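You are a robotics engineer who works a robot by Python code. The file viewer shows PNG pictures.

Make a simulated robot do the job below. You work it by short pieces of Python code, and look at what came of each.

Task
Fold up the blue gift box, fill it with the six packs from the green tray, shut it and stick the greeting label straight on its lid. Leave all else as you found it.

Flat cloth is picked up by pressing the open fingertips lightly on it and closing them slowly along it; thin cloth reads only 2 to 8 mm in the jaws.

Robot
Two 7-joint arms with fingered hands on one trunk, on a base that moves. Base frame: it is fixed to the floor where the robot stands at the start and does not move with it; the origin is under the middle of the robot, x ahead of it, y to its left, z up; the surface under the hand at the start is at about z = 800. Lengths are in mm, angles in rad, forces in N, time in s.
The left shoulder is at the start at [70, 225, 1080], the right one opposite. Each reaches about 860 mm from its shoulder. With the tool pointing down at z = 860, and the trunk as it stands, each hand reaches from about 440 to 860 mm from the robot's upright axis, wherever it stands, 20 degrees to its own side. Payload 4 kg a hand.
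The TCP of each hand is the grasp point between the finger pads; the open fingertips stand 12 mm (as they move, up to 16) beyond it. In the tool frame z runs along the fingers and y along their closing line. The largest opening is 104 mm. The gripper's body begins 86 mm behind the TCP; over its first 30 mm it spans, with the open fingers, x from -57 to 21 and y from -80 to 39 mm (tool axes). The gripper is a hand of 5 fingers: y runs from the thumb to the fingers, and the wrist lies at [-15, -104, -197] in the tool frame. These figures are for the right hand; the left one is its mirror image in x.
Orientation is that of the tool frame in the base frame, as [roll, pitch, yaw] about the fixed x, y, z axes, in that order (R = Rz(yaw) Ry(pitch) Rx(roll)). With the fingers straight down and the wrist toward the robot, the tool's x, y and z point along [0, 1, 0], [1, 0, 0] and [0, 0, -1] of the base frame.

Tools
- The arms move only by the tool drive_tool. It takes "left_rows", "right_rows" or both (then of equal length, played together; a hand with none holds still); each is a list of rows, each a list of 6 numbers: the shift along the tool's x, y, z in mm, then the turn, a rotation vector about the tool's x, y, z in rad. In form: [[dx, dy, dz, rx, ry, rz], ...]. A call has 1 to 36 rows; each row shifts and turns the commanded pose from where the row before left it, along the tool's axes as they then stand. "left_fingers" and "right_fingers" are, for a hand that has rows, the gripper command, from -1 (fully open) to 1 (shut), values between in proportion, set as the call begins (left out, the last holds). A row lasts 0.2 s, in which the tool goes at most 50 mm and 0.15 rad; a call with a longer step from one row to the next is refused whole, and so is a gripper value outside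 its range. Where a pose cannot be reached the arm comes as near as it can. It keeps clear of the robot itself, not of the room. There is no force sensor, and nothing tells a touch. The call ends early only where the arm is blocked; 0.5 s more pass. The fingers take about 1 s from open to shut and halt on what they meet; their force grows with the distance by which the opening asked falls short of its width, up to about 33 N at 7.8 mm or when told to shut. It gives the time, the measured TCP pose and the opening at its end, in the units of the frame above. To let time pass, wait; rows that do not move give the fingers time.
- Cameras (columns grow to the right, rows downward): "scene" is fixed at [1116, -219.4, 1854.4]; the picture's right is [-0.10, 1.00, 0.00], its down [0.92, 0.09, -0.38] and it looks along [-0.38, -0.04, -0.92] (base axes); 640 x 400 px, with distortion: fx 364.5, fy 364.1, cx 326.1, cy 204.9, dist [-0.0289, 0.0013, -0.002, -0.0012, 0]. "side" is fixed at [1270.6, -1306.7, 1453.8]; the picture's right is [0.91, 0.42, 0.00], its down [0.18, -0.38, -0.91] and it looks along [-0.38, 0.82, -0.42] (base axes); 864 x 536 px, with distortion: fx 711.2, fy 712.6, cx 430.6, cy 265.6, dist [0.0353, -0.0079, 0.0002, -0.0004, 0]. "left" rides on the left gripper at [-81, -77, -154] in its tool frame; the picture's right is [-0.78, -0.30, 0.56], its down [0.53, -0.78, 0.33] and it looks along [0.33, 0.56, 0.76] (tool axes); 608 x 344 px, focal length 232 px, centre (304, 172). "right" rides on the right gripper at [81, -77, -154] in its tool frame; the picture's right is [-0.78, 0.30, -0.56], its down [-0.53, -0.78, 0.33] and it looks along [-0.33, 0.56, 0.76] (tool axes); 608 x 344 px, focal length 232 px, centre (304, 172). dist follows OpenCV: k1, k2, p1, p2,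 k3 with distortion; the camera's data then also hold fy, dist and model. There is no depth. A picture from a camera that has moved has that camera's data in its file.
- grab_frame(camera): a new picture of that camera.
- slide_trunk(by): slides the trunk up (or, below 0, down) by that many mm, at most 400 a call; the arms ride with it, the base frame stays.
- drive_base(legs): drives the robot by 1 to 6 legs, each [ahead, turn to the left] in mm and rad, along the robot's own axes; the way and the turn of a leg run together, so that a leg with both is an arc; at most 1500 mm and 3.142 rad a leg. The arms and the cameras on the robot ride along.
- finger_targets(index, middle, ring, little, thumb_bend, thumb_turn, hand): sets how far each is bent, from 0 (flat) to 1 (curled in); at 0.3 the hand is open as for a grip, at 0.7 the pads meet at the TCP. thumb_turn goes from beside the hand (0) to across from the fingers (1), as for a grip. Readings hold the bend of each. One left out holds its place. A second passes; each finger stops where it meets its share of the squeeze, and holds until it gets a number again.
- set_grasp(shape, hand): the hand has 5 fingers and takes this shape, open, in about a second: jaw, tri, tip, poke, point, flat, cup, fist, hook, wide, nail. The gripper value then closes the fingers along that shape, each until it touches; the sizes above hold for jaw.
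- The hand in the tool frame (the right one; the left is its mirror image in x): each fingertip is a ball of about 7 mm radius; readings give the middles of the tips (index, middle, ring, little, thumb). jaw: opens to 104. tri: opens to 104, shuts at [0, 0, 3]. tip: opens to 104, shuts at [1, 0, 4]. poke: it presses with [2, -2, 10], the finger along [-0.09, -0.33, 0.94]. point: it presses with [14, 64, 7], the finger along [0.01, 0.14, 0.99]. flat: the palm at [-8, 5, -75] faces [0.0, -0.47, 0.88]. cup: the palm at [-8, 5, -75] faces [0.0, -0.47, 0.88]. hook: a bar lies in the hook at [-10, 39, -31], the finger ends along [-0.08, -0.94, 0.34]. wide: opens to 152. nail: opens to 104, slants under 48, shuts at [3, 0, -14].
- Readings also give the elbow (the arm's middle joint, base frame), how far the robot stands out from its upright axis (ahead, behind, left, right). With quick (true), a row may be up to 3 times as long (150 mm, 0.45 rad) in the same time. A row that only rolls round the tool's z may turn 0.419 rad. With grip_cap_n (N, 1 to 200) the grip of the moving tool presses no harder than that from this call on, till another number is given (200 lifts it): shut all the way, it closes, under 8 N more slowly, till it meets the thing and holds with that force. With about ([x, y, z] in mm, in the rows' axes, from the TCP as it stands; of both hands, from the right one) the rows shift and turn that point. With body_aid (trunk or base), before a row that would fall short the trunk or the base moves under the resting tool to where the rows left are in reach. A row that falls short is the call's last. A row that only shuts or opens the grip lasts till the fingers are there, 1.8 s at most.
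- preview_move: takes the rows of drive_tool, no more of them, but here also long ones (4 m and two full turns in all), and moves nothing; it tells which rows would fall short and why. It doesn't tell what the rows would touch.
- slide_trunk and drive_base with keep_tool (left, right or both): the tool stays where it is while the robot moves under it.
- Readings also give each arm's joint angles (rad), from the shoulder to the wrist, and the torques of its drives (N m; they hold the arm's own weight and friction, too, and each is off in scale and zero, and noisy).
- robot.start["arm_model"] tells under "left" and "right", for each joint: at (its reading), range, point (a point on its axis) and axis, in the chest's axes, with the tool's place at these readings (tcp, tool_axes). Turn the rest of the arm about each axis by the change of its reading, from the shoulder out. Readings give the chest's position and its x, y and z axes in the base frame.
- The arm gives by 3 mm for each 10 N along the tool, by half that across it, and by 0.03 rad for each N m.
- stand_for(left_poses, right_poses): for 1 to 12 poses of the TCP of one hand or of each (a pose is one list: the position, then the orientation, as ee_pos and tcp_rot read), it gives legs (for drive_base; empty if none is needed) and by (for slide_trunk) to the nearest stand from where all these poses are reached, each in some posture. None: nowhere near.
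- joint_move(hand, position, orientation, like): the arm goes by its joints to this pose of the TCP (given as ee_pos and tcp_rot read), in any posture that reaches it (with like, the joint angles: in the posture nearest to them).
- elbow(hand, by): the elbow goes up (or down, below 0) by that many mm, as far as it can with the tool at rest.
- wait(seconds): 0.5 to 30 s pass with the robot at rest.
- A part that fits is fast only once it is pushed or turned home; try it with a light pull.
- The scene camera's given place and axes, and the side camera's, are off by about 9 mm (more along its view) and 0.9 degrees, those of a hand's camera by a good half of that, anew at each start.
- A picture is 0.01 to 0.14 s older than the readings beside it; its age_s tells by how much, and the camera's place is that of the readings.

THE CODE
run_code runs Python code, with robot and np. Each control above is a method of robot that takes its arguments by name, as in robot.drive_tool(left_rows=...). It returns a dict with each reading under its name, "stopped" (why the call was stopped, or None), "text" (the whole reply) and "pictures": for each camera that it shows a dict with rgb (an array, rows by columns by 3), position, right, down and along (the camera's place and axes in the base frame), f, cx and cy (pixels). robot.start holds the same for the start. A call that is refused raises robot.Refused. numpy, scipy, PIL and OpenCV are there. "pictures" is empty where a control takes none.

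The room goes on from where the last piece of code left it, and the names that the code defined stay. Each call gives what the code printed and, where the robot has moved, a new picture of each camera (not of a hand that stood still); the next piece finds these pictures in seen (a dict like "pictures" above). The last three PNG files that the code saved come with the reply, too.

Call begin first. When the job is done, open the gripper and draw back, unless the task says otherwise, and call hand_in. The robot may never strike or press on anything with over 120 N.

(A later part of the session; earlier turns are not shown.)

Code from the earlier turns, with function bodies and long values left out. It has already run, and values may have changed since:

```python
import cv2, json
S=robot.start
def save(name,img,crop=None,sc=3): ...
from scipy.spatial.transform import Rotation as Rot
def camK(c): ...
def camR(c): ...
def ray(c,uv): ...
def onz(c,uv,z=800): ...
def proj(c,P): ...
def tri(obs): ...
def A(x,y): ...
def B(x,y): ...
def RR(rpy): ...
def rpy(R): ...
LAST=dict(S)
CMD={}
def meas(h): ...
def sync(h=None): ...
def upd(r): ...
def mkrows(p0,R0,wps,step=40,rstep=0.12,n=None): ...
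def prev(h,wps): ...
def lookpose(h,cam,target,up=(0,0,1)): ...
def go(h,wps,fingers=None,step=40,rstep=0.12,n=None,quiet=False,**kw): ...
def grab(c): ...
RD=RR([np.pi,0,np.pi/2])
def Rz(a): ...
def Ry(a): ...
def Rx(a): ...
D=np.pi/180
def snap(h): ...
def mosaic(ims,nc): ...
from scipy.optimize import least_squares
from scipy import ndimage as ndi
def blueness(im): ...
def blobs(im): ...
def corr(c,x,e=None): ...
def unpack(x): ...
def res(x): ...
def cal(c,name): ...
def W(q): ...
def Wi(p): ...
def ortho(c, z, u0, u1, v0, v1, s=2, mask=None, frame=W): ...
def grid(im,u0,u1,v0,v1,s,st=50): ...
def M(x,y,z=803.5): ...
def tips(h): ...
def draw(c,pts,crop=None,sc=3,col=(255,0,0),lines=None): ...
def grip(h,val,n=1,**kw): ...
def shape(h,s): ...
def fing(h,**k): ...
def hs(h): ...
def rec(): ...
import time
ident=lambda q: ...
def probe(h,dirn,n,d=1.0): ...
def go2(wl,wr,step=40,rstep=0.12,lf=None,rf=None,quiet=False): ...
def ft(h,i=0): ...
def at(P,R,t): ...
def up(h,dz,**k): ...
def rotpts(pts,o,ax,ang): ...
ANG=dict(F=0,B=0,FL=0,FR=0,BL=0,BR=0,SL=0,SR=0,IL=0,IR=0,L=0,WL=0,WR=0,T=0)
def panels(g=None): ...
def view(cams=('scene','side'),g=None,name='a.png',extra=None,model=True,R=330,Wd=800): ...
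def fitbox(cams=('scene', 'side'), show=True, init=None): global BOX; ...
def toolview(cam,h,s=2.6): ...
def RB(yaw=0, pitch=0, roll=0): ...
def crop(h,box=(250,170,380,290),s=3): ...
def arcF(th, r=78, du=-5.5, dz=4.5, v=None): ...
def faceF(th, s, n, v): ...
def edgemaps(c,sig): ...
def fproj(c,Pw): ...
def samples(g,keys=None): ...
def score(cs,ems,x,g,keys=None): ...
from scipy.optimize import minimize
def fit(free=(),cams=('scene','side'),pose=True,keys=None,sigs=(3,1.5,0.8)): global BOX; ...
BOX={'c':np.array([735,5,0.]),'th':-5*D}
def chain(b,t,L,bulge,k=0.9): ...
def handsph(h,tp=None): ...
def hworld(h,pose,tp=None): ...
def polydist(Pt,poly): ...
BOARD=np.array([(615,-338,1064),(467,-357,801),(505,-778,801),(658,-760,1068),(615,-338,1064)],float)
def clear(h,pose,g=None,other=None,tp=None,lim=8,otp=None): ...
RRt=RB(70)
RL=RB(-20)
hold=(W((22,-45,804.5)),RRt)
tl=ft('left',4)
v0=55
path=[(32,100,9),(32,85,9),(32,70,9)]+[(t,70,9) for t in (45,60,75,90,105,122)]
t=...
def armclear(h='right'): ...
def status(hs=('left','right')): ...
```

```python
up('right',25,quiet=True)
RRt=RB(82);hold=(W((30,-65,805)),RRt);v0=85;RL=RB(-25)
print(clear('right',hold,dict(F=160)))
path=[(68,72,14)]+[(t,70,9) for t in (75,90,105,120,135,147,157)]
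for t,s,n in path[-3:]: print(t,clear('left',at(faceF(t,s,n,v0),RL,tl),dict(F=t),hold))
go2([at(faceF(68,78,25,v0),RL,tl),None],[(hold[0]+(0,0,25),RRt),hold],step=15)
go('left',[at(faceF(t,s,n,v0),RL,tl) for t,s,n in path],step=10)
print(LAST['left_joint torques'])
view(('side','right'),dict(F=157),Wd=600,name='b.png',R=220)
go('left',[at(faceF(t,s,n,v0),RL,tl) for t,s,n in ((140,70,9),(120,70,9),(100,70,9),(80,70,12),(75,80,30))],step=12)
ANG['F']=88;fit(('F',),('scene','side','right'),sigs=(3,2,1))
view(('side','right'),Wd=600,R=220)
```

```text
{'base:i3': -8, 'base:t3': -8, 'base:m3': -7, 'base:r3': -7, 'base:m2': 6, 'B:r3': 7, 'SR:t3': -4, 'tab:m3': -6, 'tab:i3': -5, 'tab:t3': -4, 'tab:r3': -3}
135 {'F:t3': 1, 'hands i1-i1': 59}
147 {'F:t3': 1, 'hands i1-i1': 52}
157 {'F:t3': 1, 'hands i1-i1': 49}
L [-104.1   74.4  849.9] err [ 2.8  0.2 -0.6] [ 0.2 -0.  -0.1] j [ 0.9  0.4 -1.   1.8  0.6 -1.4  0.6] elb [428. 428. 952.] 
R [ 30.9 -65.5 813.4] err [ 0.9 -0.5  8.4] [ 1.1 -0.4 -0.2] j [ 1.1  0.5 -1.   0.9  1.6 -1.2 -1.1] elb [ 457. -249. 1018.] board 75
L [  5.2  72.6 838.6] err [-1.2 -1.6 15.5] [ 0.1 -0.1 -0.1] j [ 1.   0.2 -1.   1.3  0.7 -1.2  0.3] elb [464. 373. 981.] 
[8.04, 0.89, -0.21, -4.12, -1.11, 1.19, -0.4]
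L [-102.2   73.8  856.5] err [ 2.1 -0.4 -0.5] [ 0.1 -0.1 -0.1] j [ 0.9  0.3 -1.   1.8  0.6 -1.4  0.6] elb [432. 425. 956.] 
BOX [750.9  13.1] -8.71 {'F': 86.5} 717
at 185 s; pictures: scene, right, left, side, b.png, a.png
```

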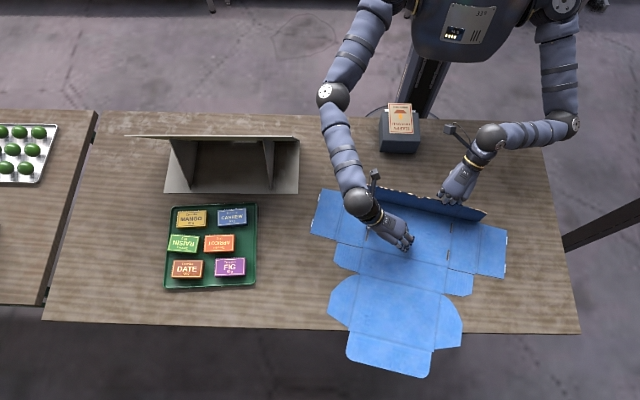

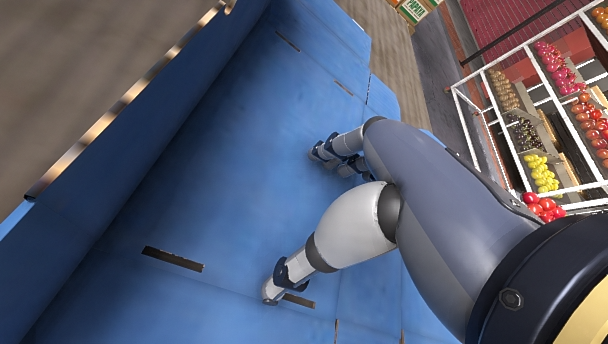

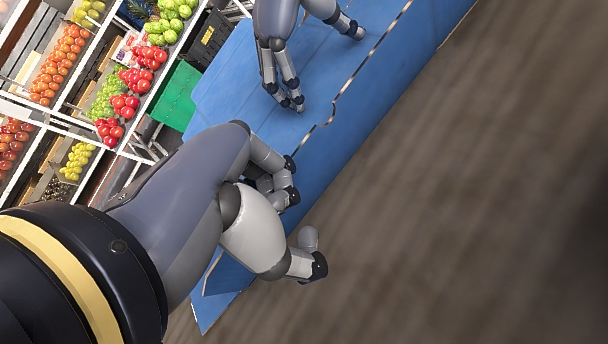

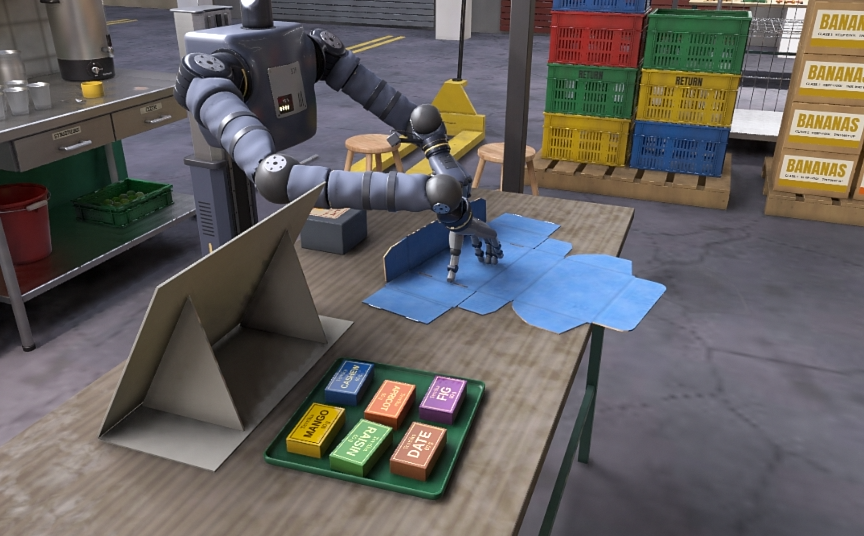

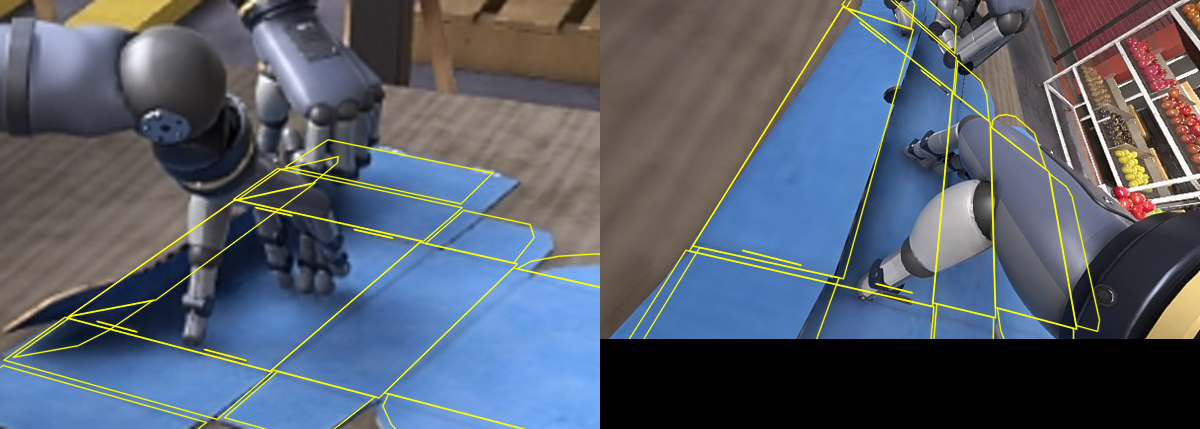

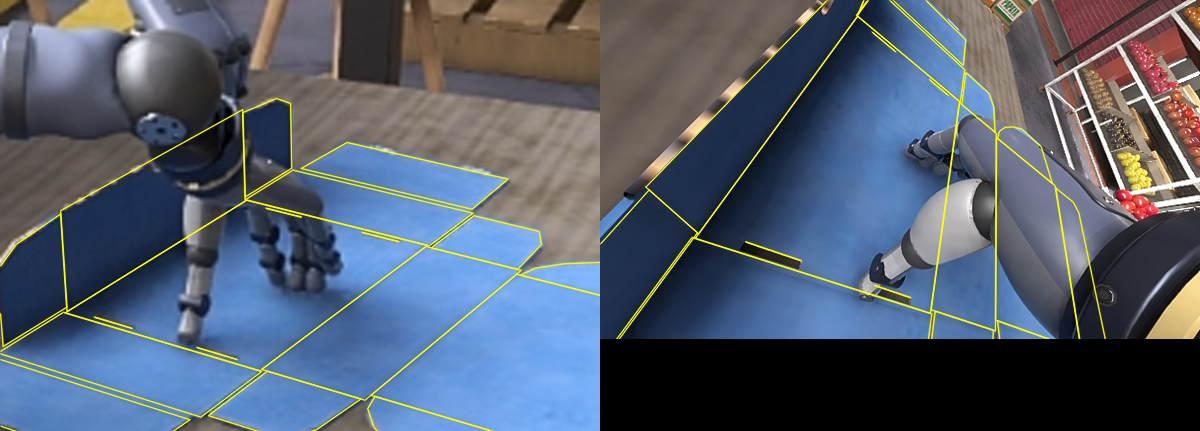

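```python
go2([(CMD['left'][0]+(-10,0,90),CMD['left'][1])],[(CMD['right'][0]+(0,0,130),CMD['right'][1])],quiet=True)
go('right',[(np.array([620,-160,1000.]),Rz(40*D)@RD)])
shape('left','jaw');grip('left',0.1);hs('left')
fit(('F',),sigs=(2,1))
RL=RB(0);g=(W((-85.5,20,866)),RL)
print(clear('left',g))
go('left',[(g[0]+(0,0,50),RL),g],step=20)
grip('left',1,grip_cap_n=15);hs('left')
def carry(h,c,th,dz=0,step=12,rstep=0.04):
    global BOX
    p,R=CMD[h];q=Wi(p);d=th*D-BOX['th'];BOX={'c':np.array([c[0],c[1],0.]),'th':th*D}
    return go(h,[(W(q)+(0,0,dz),Rz(d)@R)],step=step,rstep=rstep)
carry('left',(648,145),1)
fit(('F',))
view(Wd=600)
```

```text
R [-102.7 -192.3  999.8] err [ 0.4 -1.4 -0.2] [ 0.1 -0.1 -0.2] j [ 1.1  1.2 -0.9  2.   1.5 -1.2  0. ] elb [ 318. -420. 1100.] board 120
left jaw 47.1 [0.52, 0.52, 0.52, 0.52, 0.51, 1.0] [[-6.2, 30.3, 3.2], [11.5, 31.2, 3.9], [27.2, 31.4, 0.4], [42.6, 33.7, -12.0], [-0.2, -32.0, 2.8]]
BOX [749.  12.] -8.59 {'F': 89.8} 590
{}
L [-84.   21.4 864.4] err [ 1.5  1.4 -1.6] [ 0.2  0.1 -0.1] j [ 1.   0.1 -1.1  1.6  0.4 -1.6  1. ] elb [461. 346. 963.] 
left jaw 0.2 [0.7, 0.71, 0.71, 0.72, 0.69, 1.0] [[-4.9, 4.6, 3.5], [10.5, 4.0, 1.5], [28.3, 3.2, 1.0], [43.1, 1.7, -11.9], [-0.2, -9.4, 2.3]]
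L [-85.1  20.  864.8] err [ 0.4 -0.  -1.2] [ 0.  -0.  -0.2] j [ 0.8  0.4 -1.1  2.2  0.3 -1.9  1.2] elb [399. 453. 934.] 
BOX [645.  149.2] 3.67 {'F': 91.0} 478
at 199 s; pictures: scene, right, left, side, a.png
```

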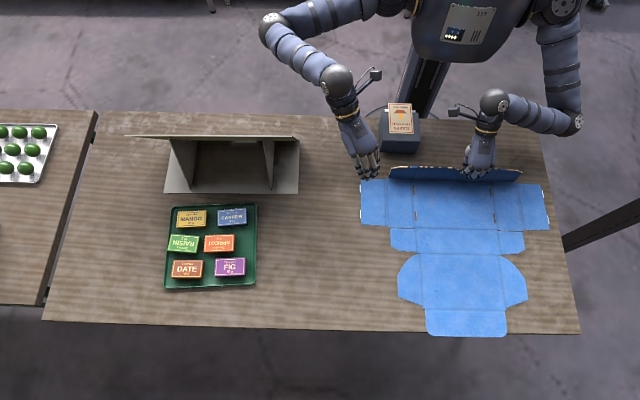

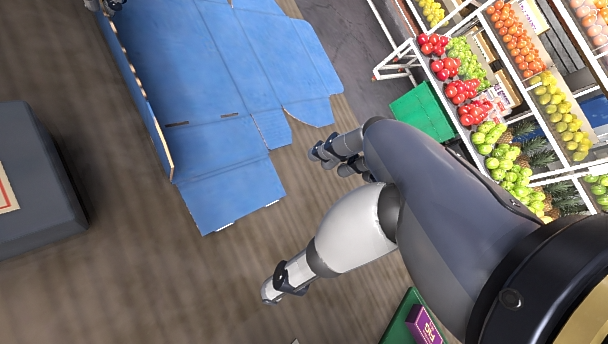

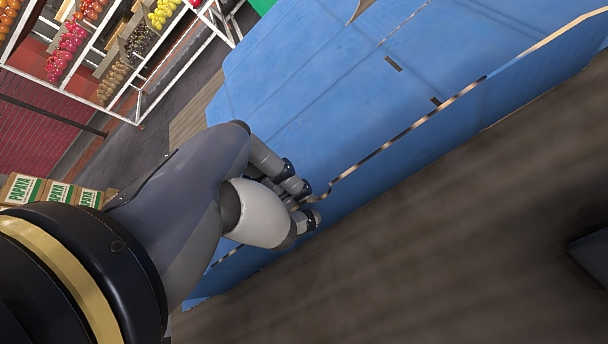

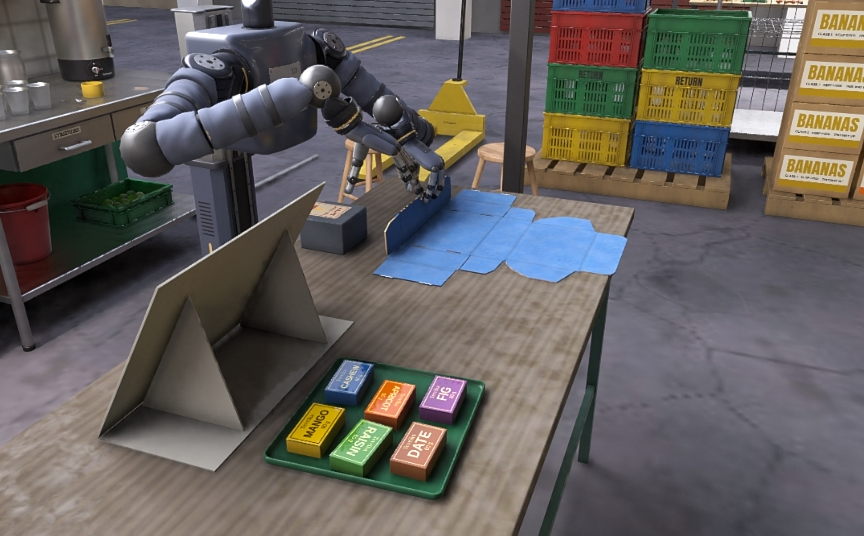

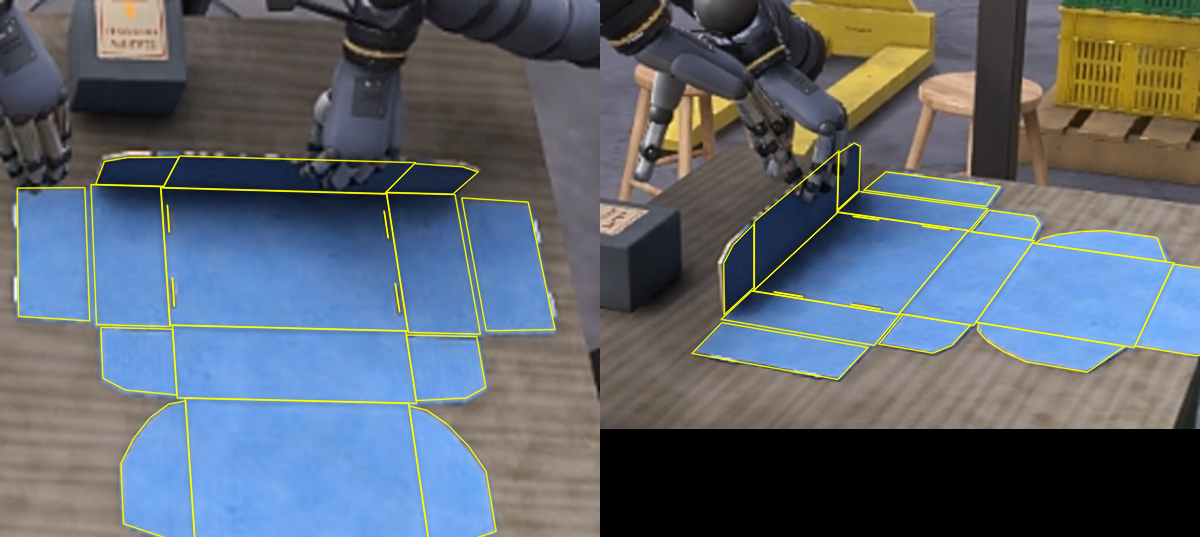

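```python
grip('left',0.1)
up('left',90,quiet=True)
go('left',[(np.array([560,520,1010.]),Rz(-20*D)@RD)])
grip('right',0.1)
fit(('F',))
RRt=RB(0);g=(W((-84,60,866)),RRt)
save_=dict(BOX);wp=[]
for c,th in (((660,190),35),((672,230),70),((682,258),105)):
    BOX={'c':np.array([*c,0.]),'th':th*D};wp.append((W((-84,60,866)),RB(0)))
BOX=save_
prev('right',[(g[0]+(0,0,70),RRt),g]+wp)
```

```text
L [ -60.   375.4 1010.5] err [ 1.1 -0.1  0.5] [0.3 0.1 0.1] j [ 0.9  1.7 -0.8  2.   1.7 -1.   0. ] elb [ 172.  658. 1175.] 
BOX [644.9 149. ] 3.79 {'F': 91.1} 510
every row is in reach
right fingertips at the last pose, as now bent (base frame): [[632.0, 188.0, 863.0], [649.0, 192.0, 863.0], [665.0, 198.0, 867.0], [679.0, 204.0, 879.0], [654.0, 131.0, 864.0]]
at 206 s; pictures: scene, right, left, side
```

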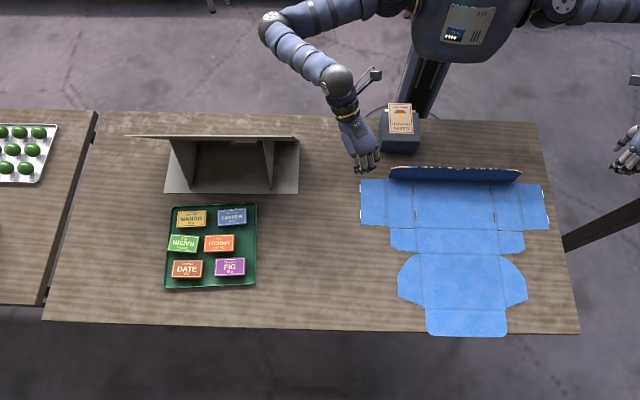

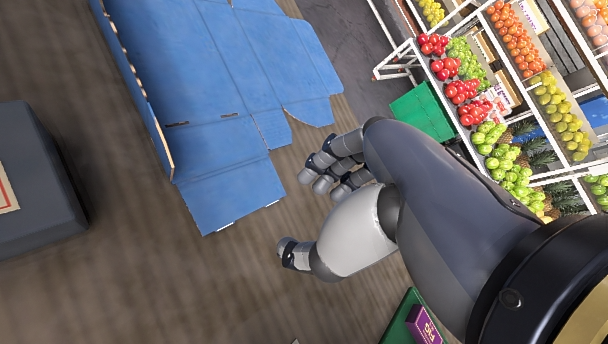

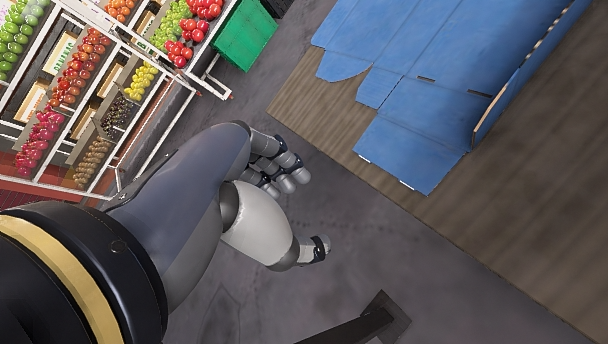

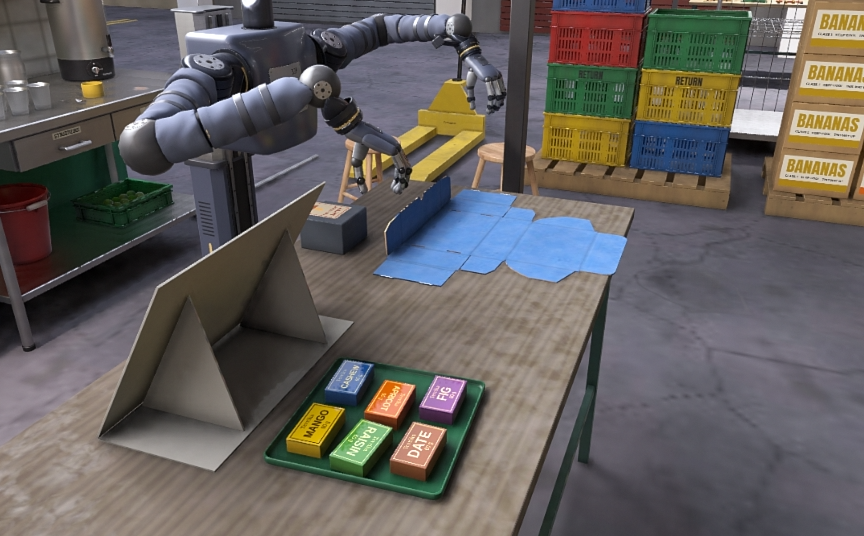

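```python
go('right',[(g[0]+(20,-60,120),RRt),(g[0]+(0,0,60),RRt)]);go('right',[g],step=20)
grip('right',1,grip_cap_n=20);hs('right')
carry('right',(660,190),35)
carry('right',(672,230),70)
carry('right',(682,258),105)
fit(('F',),sigs=(5,3,1.5,.8))
view(Wd=600)
```

```text
R [-84.7  59.9 926.2] err [-0.7 -0.1  0.2] [-0.   0.3  0.1] j [ 1.5  0.1 -1.6  1.9  0.8 -1.7  1.7] elb [ 515. -127. 1116.] board 190
R [-84.7  58.7 865.7] err [-0.7 -1.3 -0.3] [0.  0.4 0.1] j [ 1.4  0.1 -1.7  1.9  0.7 -1.6  1.7] elb [ 508. -125. 1085.] board 189
right jaw 0.4 [0.71, 0.71, 0.71, 0.71, 0.68, 1.0] [[6.2, 4.0, 1.9], [-10.1, 3.7, 4.0], [-28.3, 2.4, 2.0], [-42.5, 2.9, -12.7], [0.1, -8.8, 3.1]]
R [-84.8  59.7 867. ] err [-0.8 -0.3  1. ] [-0.2  0.3 -0.3] j [ 1.4  0.3 -1.7  2.   0.8 -1.2  1.2] elb [ 504. -190. 1100.] board 138
R [-85.8  59.9 865.7] err [-1.8 -0.1 -0.3] [ 0.4 -0.1 -0. ] j [ 1.5  0.4 -1.8  1.8  1.3 -0.7  0.3] elb [ 495. -230. 1124.] board 122
R [-83.2  61.1 865.8] err [ 0.8  1.1 -0.2] [-0.1  0.2 -0. ] j [ 1.4  0.3 -1.6  1.2  1.9 -1.1 -1. ] elb [ 505. -184. 1092.] board 140
BOX [705.8 237.7] 91.65 {'F': 98.4} 511
at 223 s; pictures: scene, right, side, a.png
```

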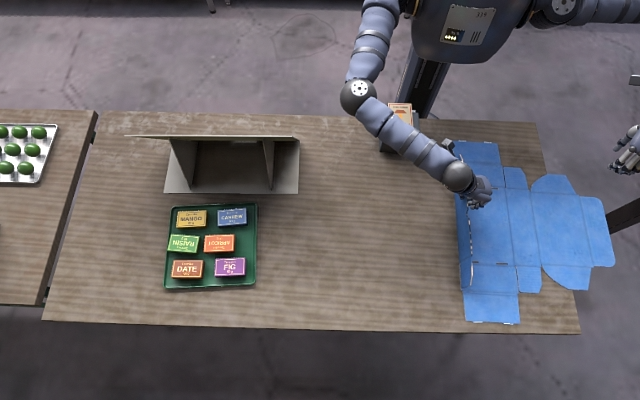

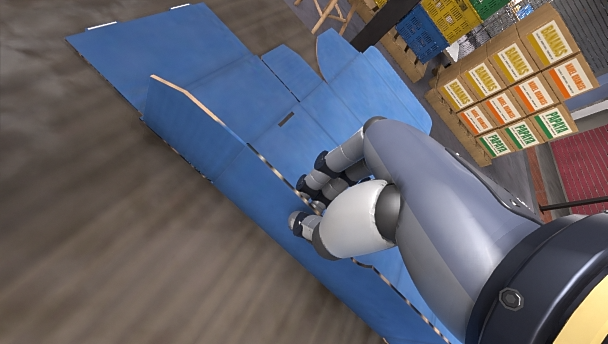

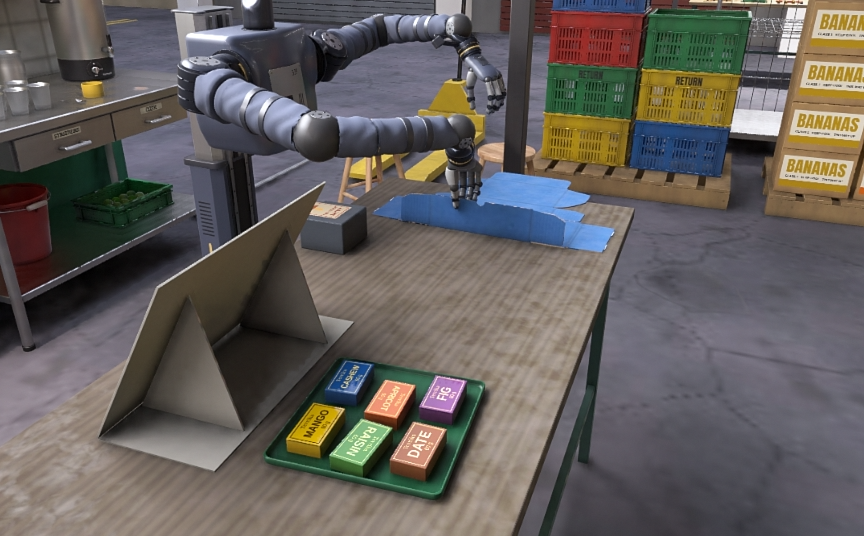

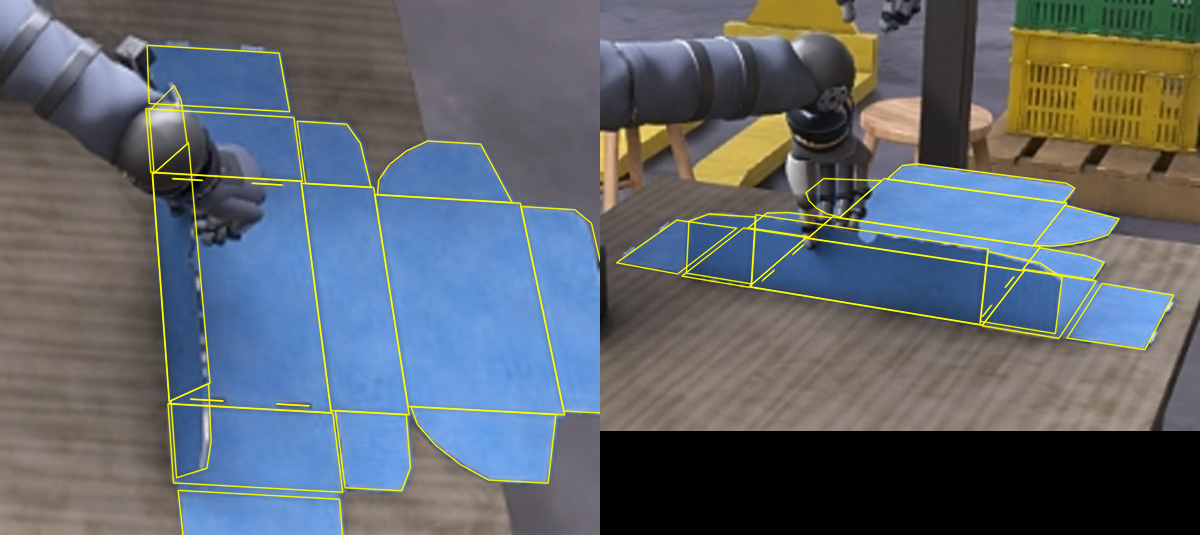

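```python
p,R=CMD['right'];w=[(p+(-10,8,0),Rz(14*D)@R)];prev('right',w)
go('right',w,step=6,rstep=0.03)
grip('right',0.1)
up('right',70,step=20,quiet=True)
go('right',[(np.array([560,-20,1000.]),Rz(60*D)@RD)])
BOX={'c':np.array([685,250,0.]),'th':103*D};ANG['F']=88
fit(('F',),sigs=(5,3,1.5,.8))
view(Wd=600)
print(robot.stand_for(left_poses=[[560,520,780,*rpy(Rz(-45*D)@Ry(-30*D)@RD)]],right_poses=[[453,168,810,*rpy(Rz(65*D)@RD)]])['text'])
```

```text
every row is in reach
right fingertips at the last pose, as now bent (base frame): [[628.0, 170.0, 863.0], [644.0, 177.0, 862.0], [660.0, 181.0, 867.0], [672.0, 192.0, 878.0], [641.0, 161.0, 864.0]]
R [-66.3  72.9 866.3] err [-0.   0.9  0.3] [-0.1 -0.1  0.1] j [ 1.4  0.2 -1.5  1.1  2.  -1.2 -1.2] elb [ 508. -157. 1088.] board 160
R [-254.9  153.4 1000.7] err [-1.5  0.1  0.7] [ 0.1  0.  -0.1] j [ 1.7  1.  -1.6  2.1  1.6 -1.   0.1] elb [ 372. -391. 1176.] board 175
BOX [676.7 257.6] 105.16 {'F': 66.0} 592
legs: []
by: 0.0
at 230 s; pictures: scene, right, side, a.png
```

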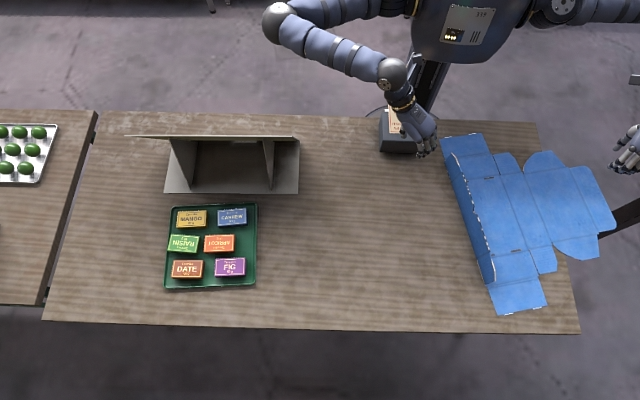

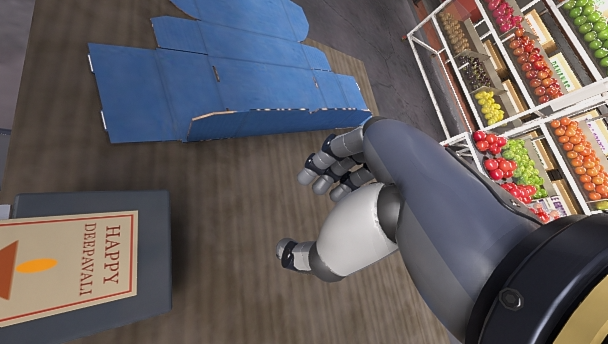

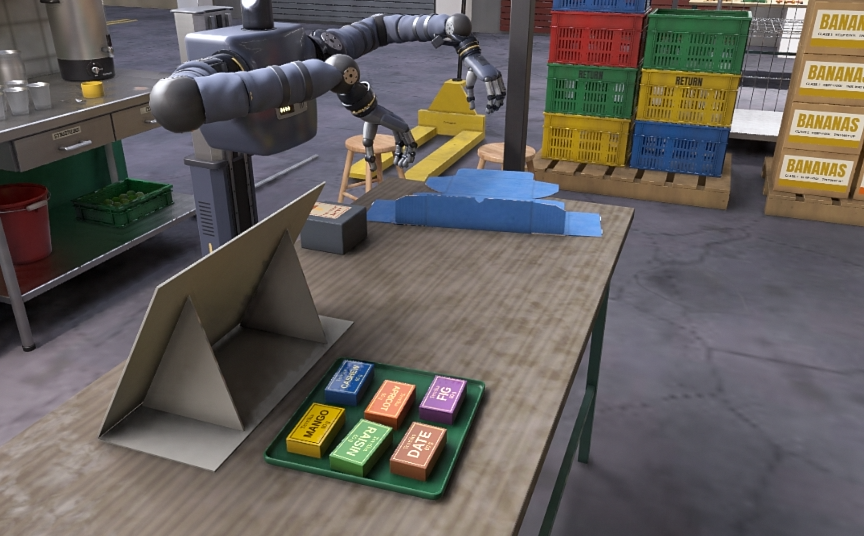

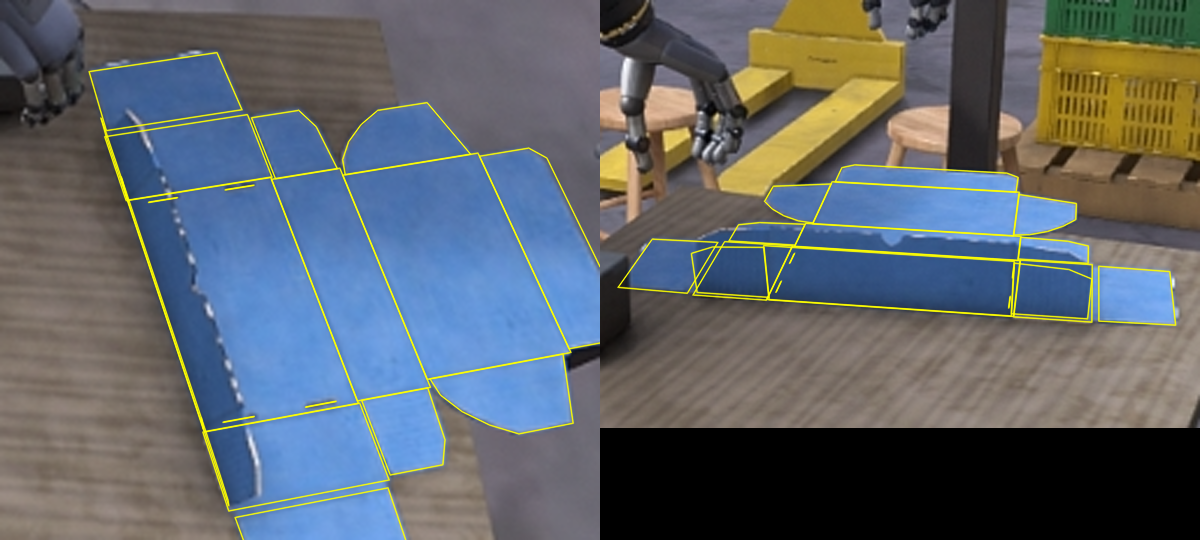

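```python
def scan(k,lo,hi,keys=None,cams=('scene','side'),sig=1.0,st=1.5):
    cs=[cal(grab(n),n) for n in cams];ems=[edgemaps(c,sig) for c in cs]
    a=np.arange(lo,hi,st);s=np.array([score(cs,ems,(*BOX['c'][:2],BOX['th']),{k:x},keys or [k]) for x in a])
    pk=[i for i in range(1,len(a)-1) if s[i]>s[i-1] and s[i]>=s[i+1]];pk=sorted(pk,key=lambda i:-s[i])[:3]
    print(k,[(float(a[i]),round(s[i])) for i in pk])
    if pk: ANG[k]=float(a[pk[0]])
scan('F',70,115,['F','FL','FR'],('scene','side','right'))
view(('scene','right'),Wd=600)
```

```text
F [(92.5, 224), (97.0, 210)]
at 230 s; pictures: a.png
```

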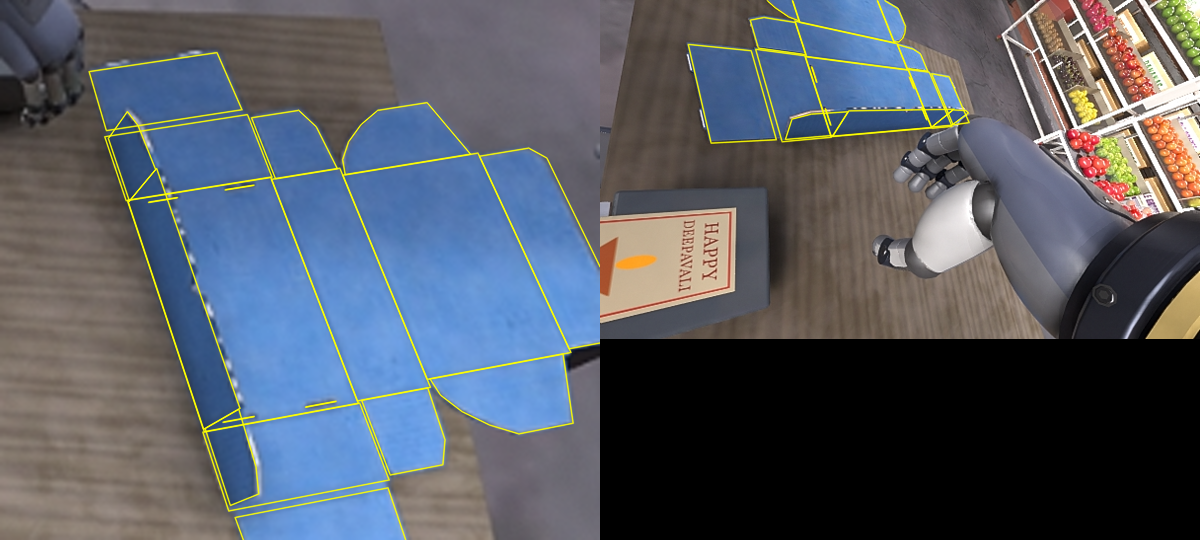

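```python
ANG['F']=94
upd(robot.drive_base(legs=[[-110,0]]));sync();print(LAST['robot x, y, heading'])
upd(robot.slide_trunk(by=-50));sync()
shape('left','flat');grip('left',-1);grip('right',-0.65);hs('left');hs('right')
def RW(yaw,pitch=0,roll=0): return Rz(yaw*D)@Ry(-pitch*D)@Rx(roll*D)@RD
def faceB(th,s,n,v):
    t=th*D; return W((81.5+s*np.cos(t)+n*np.sin(t),v,802.5+s*np.sin(t)-n*np.cos(t)))
tl=ft('left',0);v0=80
RRt=RW(65);hold=(W((-28,238,804)),RRt)
print('hold',clear('right',hold,dict(B=138)),Wi(hold[0]+np.array(LAST['right_fingertips'])@RRt.T))
pathB=[at(W((365,225,900)),RW(-30,30),tl),at(W((365,225,740)),RW(-30,38),tl),at(W((310,v0,740)),RW(-45,38),tl),at(W((295,v0,800)),RW(-45,38),tl),at(W((275,v0,860)),RW(-48,35),tl),at(W((200,v0,872)),RW(-52,30),tl),at(W((150,v0,866)),RW(-55,25),tl)]
pathB+=[at(faceB(t,73,9,v0),RW(-55,p),tl) for t,p in ((60,20),(75,15),(90,10),(105,8),(120,5),(136,5))]
def restangle(h,pose,k,keys,lo=0,hi=145):
    Pt,r,N_=hworld(h,pose);best=None
    for a in np.arange(hi,lo-1,-1.):
        P_=panels({k:a})
        for kk in keys:
            d=polydist(Pt,W(P_[kk]))-r-1.3
            if d.min()<0: return a,kk,N_[d.argmin()]
for w in pathB[2:]:
    ra=restangle('left',w,'B',['B','L','T','WL','BL']);print(ra,clear('left',w,dict(B=ra[0] if ra else 0),hold,lim=3),(w[0]+w[1]@np.array([15,-104,-197])).round())
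prev('left',pathB);prev('right',[(hold[0]+(0,0,120),RRt),hold])
```

```text
[3.7, 106.5, 0.003]
left flat 95.9 [0.0, 0.0, 0.0, 0.0, 0.7, 0.0] [[-12.0, 96.6, -25.3], [10.3, 106.2, -19.9], [32.8, 97.5, -23.1], [55.2, 76.2, -36.3], [-41.9, 56.5, -47.4]]
right jaw 86.6 [0.37, 0.37, 0.37, 0.38, 0.37, 0.99] [[6.2, 49.4, 3.9], [-11.4, 49.3, 3.6], [-27.2, 49.0, -0.1], [-43.0, 50.1, -14.6], [-0.3, -51.1, 3.0]]
hold {'WL:palm': 4, 'WL:r1': 6, 'WL:l1': 7, 'SL:r3': -7, 'SL:m3': -6, 'SL:i3': -3, 'SL:m2': 5, 'SL:i2': 5, 'SL:l3': 8, 'IL:t3': -7, 'IL:i3': -5, 'IL:i2': 6, 'IL:m3': 8, 'tab:i3': -7, 'tab:m3': -7, 'tab:t3': -6, 'tab:r3': -3} [[ 13.8 210.9 800.1]
 [  2.3 197.5 800.4]
 [ -8.1 185.6 804.1]
 [-17.4 172.8 818.6]
 [-67.2 270.7 801. ]]
None {'tab:wrist': -101, 'tab:t1': -92, 'tab:palm': -91, 'tab:cam': -83, 'tab:t2': -83, 'tab:t3': -79, 'tab:camarm': -73, 'tab:l1': -71, 'tab:l3': -71, 'tab:r1': -69, 'tab:i1': -68, 'tab:m1': -68, 'tab:r3': -68, 'tab:m2': -68, 'tab:m3': -67, 'tab:i3': -67, 'tab:r2': -63, 'tab:i2': -59, 'tab:l2': -55, 'hands i3-i2': 312} [351. 741. 752.]
(np.float64(6.0), 'T', 'l1') {'T:l1': -1, 'T:l2': -1, 'T:i2': 2, 'T:i1': 2, 'tab:wrist': -41, 'tab:t1': -32, 'tab:palm': -31, 'tab:cam': -23, 'tab:t2': -23, 'tab:t3': -19, 'tab:camarm': -13, 'tab:l1': -11, 'tab:l3': -11, 'tab:r1': -9, 'tab:i1': -8, 'tab:m1': -8, 'tab:r3': -8, 'tab:m2': -8, 'tab:m3': -7, 'tab:i3': -7, 'tab:r2': -3, 'tab:i2': 1, 'hands i3-i2': 290} [355. 727. 812.]
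(np.float64(21.0), 'L', 'i2') {'L:i2': 0, 'L:i3': 0, 'L:i1': 1, 'T:i2': 1, 'T:i1': 1, 'hands i3-m1': 272} [372. 715. 886.]
(np.float64(35.0), 'L', 'i2') {'L:i2': -2, 'L:i3': -2, 'L:m3': 2, 'hands i3-m1': 206} [409. 651. 920.]
(np.float64(48.0), 'L', 'i2') {'L:i2': -2, 'L:i3': -2, 'L:m3': -1, 'hands i3-m1': 164} [436. 605. 937.]
(np.float64(60.0), 'B', 'm3') {'B:m3': -1, 'B:i3': 1, 'L:i3': 1, 'L:i2': 1, 'hands i3-l1': 144} [447. 576. 954.]
(np.float64(75.0), 'B', 'm3') {'B:m3': -1, 'B:i3': 1, 'L:i3': 3, 'hands i3-l1': 131} [456. 553. 985.]
(np.float64(91.0), 'B', 'm3') {'B:m3': 0, 'B:i3': 2, 'hands i3-l1': 117} [ 467.  526. 1010.]
(np.float64(106.0), 'B', 'm3') {'B:m3': -1, 'B:i3': 2, 'hands i3-l1': 103} [ 475.  503. 1017.]
(np.float64(122.0), 'B', 'm3') {'B:m3': -1, 'hands t3-l1': 90} [ 485.  479. 1024.]
(np.float64(139.0), 'B', 'm3') {'B:m3': 0, 'hands t3-l1': 72} [ 489.  462. 1013.]
left hand would fall short: row 6, 7, 8, 9, 10, 11, 12, 13, 14, 15, 16 (row 6: joint 1, 2, 3 at its end (1 is at the shoulder); short by 73.0 mm and 0.122 rad; another posture of the arm reaches the last pose; with body_aid the robot looks for a place from which the rows are in reach)
left fingertips at the last pose, as now bent (base frame): [[589.0, 270.0, 858.0], [614.0, 275.0, 854.0], [627.0, 295.0, 857.0], [632.0, 325.0, 867.0], [542.0, 287.0, 876.0]]
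every row is in reach
right fingertips at the last pose, as now bent (base frame): [[470.0, 216.0, 800.0], [485.0, 208.0, 800.0], [501.0, 202.0, 804.0], [515.0, 196.0, 819.0], [433.0, 122.0, 800.0]]
at 235 s; pictures: scene, right, left, side
```

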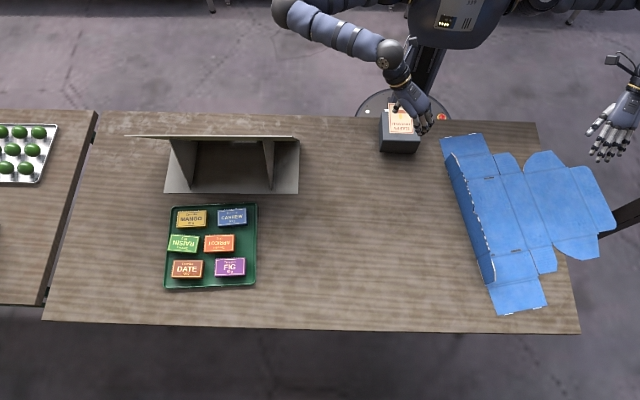

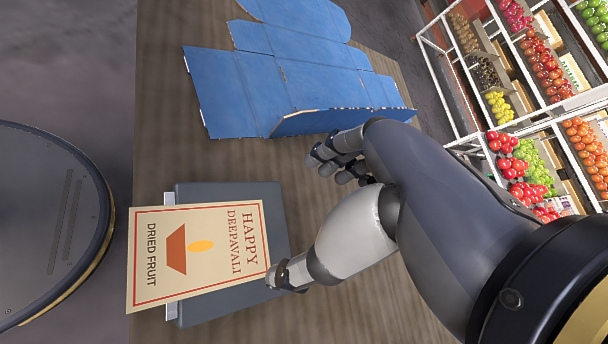

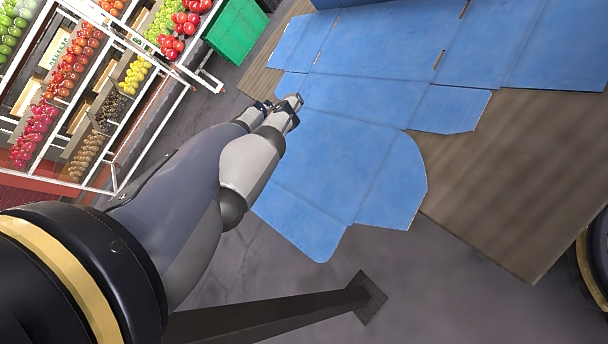

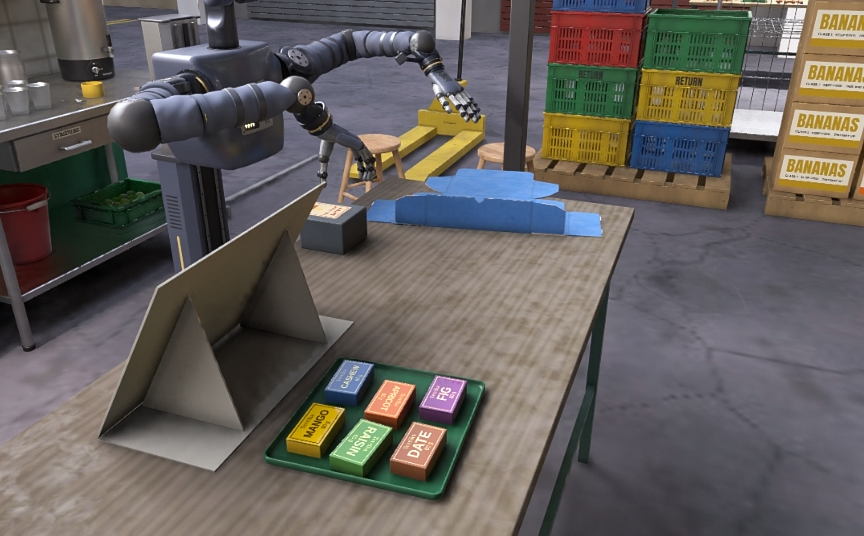

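```python
go('left',[at(np.array([600,560,960.]),RW(-10,25),tl)])
upd(robot.elbow(hand='left',by=-200));sync('left');status(['left'])
pathB=[at(W((375,200,900)),RW(-10,30),tl),at(W((375,200,745)),RW(-10,38),tl),at(W((320,v0,745)),RW(-20,38),tl),at(W((300,v0,800)),RW(-25,38),tl),at(W((275,v0,860)),RW(-30,35),tl),at(W((200,v0,872)),RW(-38,30),tl),at(W((150,v0,866)),RW(-45,25),tl)]
pathB+=[at(faceB(t,73,9,v0),RW(-48,p),tl) for t,p in ((60,20),(75,15),(90,10),(105,8),(120,5),(136,5))]
for w in pathB[1:]:
    ra=restangle('left',w,'B',['B','L','T','WL','BL']);Pt,r,N_=hworld('left',w)
    low=Pt[:,2]-r<801;print(ra,{k:v for k,v in clear('left',w,dict(B=ra[0] if ra else 0),hold,lim=3).items() if k[:3]!='tab'},(w[0]+w[1]@np.array([15,-104,-197])).round(),'edge',((Pt[:,1]-r)-(452+.06*(Pt[:,0]-308)))[low].min().round() if low.any() else None)
r=prev('left',pathB)
```

```text
L [354.4  61.4 893.3] err [-1.1  2.  -2.9] [-0.1  0.   0.2] j [ 0.8  1.7 -1.1  1.9  1.7 -0.2 -0.1] elb [  58.  656. 1127.] 
L [354.6  60.9 893.7] err [0. 0. 0.] [0. 0. 0.] j [ 2.5  1.9 -2.5  1.9  1.4 -0.5 -0.1] elb [  41.  649. 1021.] 
None {'hands t3-i2': 345} [130. 640. 757.] edge 71.0
None {'hands t3-i2': 306} [277. 661. 757.] edge 65.0
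(np.float64(5.0), 'L', 'i1') {'L:i2': -1, 'L:i1': -1, 'L:i3': 2, 'T:l1': -5, 'T:l2': -5, 'T:i2': -2, 'T:i1': -2, 'hands t3-i2': 283} [293. 662. 812.] edge 50.0
(np.float64(21.0), 'L', 'i1') {'L:i2': -1, 'L:i1': -1, 'L:i3': -1, 'T:i2': 1, 'T:i1': 1, 'WL:i2': 2, 'WL:i1': 2, 'hands t3-i1': 263} [313. 657. 886.] edge None
(np.float64(36.0), 'L', 'i2') {'L:i2': 0, 'L:i3': 0, 'hands t3-i1': 201} [359. 611. 920.] edge None
(np.float64(49.0), 'L', 'i2') {'L:i2': -1, 'L:i3': -1, 'hands t3-i1': 162} [399. 580. 937.] edge None
(np.float64(59.0), 'B', 'i3') {'B:i3': -1, 'B:m3': 1, 'L:i2': -1, 'L:i3': -1, 'hands t3-m1': 143} [421. 560. 954.] edge None
(np.float64(74.0), 'B', 'i3') {'B:i3': -1, 'B:m3': 1, 'L:i3': 1, 'L:i2': 2, 'hands t3-m1': 130} [432. 537. 985.] edge None
(np.float64(89.0), 'B', 'i3') {'B:i3': -1, 'B:m3': 0, 'L:i3': 2, 'hands t3-m1': 117} [ 444.  511. 1010.] edge None
(np.float64(104.0), 'B', 'm3') {'B:m3': -1, 'B:i3': -1, 'L:i3': 2, 'hands t3-l1': 102} [ 452.  489. 1017.] edge None
(np.float64(120.0), 'B', 'm3') {'B:m3': -1, 'B:i3': 1, 'L:i3': 3, 'hands t3-l1': 85} [ 462.  465. 1024.] edge None
(np.float64(137.0), 'B', 'm3') {'B:m3': -1, 'B:i3': 2, 'hands t3-l1': 67} [ 467.  448. 1013.] edge None
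left hand would fall short: row 4, 5, 6, 7, 8, 9, 10, 11, 12, 13, 14, 15, 16 (row 4: joint 2, 3 at its end (1 is at the shoulder); short by 27.0 mm and 0.017 rad; another posture of the arm reaches the last pose; with body_aid the robot looks for a place from which the rows are in reach)
left fingertips at the last pose, as now bent (base frame): [[589.0, 271.0, 860.0], [613.0, 279.0, 856.0], [623.0, 300.0, 859.0], [625.0, 331.0, 869.0], [540.0, 283.0, 879.0]]
at 240 s; pictures: scene, left, side
```

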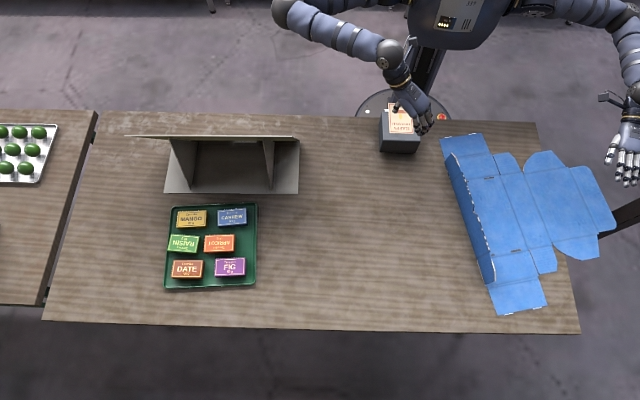

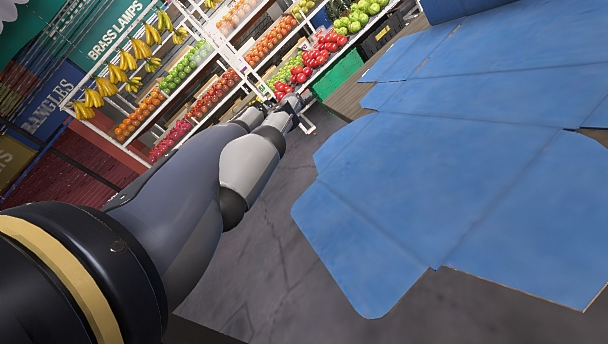

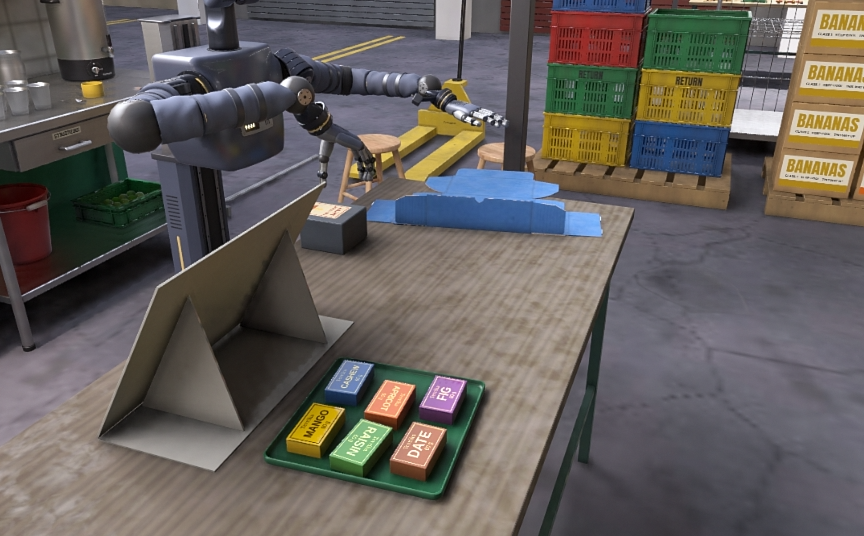

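```python
AM=S['arm_model']
def FK(h,q):
    m=AM[h];R=np.eye(3);t=np.zeros(3);pts=[];axs=[]
    for i in range(7):
        a=np.array(m['axis'][i]);p=np.array(m['point'][i]);pts.append(R@p+t);axs.append(R@a)
        Ri=Rot.from_rotvec(a*(q[i]-m['at'][i])).as_matrix();t=t+R@(p-Ri@p);R=R@Ri
    C=np.array(LAST['chest axes']).T;o=np.array(LAST['chest position'])
    return C@(R@np.array(m['tcp'])+t)+o,C@R@np.array(m['tool_axes']).T,np.array(pts)@C.T+o,np.array(axs)@C.T
def IK(h,pose,q0,w=0.02):
    rg=np.array(AM[h]['range']);q0=np.clip(q0,rg[:,0]+.02,rg[:,1]-.02)
    def f(q):
        p,R,_,_=FK(h,q);return np.r_[(p-pose[0])/100,Rot.from_matrix(R@pose[1].T).as_rotvec()*2,w*(q-q0)]
    s=least_squares(f,q0,bounds=(rg[:,0]+.01,rg[:,1]-.01));return s.x,np.linalg.norm(s.fun[:6])*100
p,R,pp,_=FK('left',LAST['left_joint angles']);print(p,meas('left')[0],pp[3],LAST['left_elbow'])
q=np.array([0.3,0.6,-0.2,1.7,0.6,-0.5,0.])
safe=at(np.array([600,520,980.]),RW(-10,25),tl)
for w in [safe]+pathB:
    q,e=IK('left',w,q);print(np.round(q,2).tolist(),round(e,1),FK('left',q)[2][3].round())
    if w is safe: qs=q
go('left',[safe])
r=upd(robot.joint_move(hand='left',position=list(map(float,safe[0])),orientation=list(map(float,rpy(safe[1]))),like=list(map(float,qs))));sync('left');status(['left'])
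r=prev('left',pathB)
```

```text
[525.5 585.  893.2] [525.2 583.9 893.7] [  42.6  647.9 1017.9] [41.1, 648.6, 1021.3]
[-0.03, 0.9, 0.46, 1.98, 1.12, -1.06, -0.11] 0.0 [ 85. 591. 894.]
[-0.52, 0.31, 1.14, 2.12, 1.54, -1.22, -0.82] 0.0 [-72. 445. 821.]
[-0.35, 0.09, 1.04, 1.66, 1.64, -1.2, -1.49] 0.0 [-28. 373. 782.]
[-0.05, 0.27, 0.82, 1.4, 1.52, -1.19, -1.47] 0.0 [ 71. 430. 779.]
[-0.05, 0.32, 0.78, 1.53, 1.51, -1.25, -1.32] 0.0 [ 72. 446. 785.]
[-0.03, 0.41, 0.73, 1.68, 1.47, -1.33, -1.1] 0.0 [ 80. 472. 796.]
[0.04, 0.45, 0.57, 1.77, 1.39, -1.37, -0.96] 0.0 [104. 480. 801.]
[0.14, 0.48, 0.42, 1.75, 1.34, -1.43, -0.92] 0.0 [132. 487. 809.]
[0.2, 0.51, 0.32, 1.76, 1.28, -1.47, -0.86] 0.0 [150. 493. 817.]
[0.27, 0.53, 0.25, 1.81, 1.21, -1.53, -0.74] 0.0 [167. 499. 827.]
[0.34, 0.55, 0.16, 1.84, 1.14, -1.59, -0.63] 0.0 [186. 502. 836.]
[0.38, 0.53, 0.1, 1.85, 1.09, -1.61, -0.57] 0.0 [198. 497. 838.]
[0.43, 0.52, 0.03, 1.85, 1.04, -1.64, -0.52] 0.0 [212. 491. 841.]
[0.43, 0.49, -0.01, 1.85, 1.0, -1.61, -0.51] 0.0 [213. 482. 836.]
L [316.   67.9 916.6] err [-0.9 -1.9  0.4] [-0.1 -0.1 -0.2] j [ 2.5  1.8 -2.5  2.   1.3 -0.5  0.2] elb [  48.  652. 1044.] 
L [316.4  70.3 915.6] err [0. 0. 0.] [0. 0. 0.] j [-0.2  1.   0.4  2.   1.2 -0.9 -0. ] elb [ 69. 616. 937.] 
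every row is in reach
left fingertips at the last pose, as now bent (base frame): [[591.0, 272.0, 859.0], [615.0, 280.0, 854.0], [625.0, 301.0, 858.0], [626.0, 332.0, 868.0], [541.0, 284.0, 877.0]]
at 246 s; pictures: scene, left, side
```

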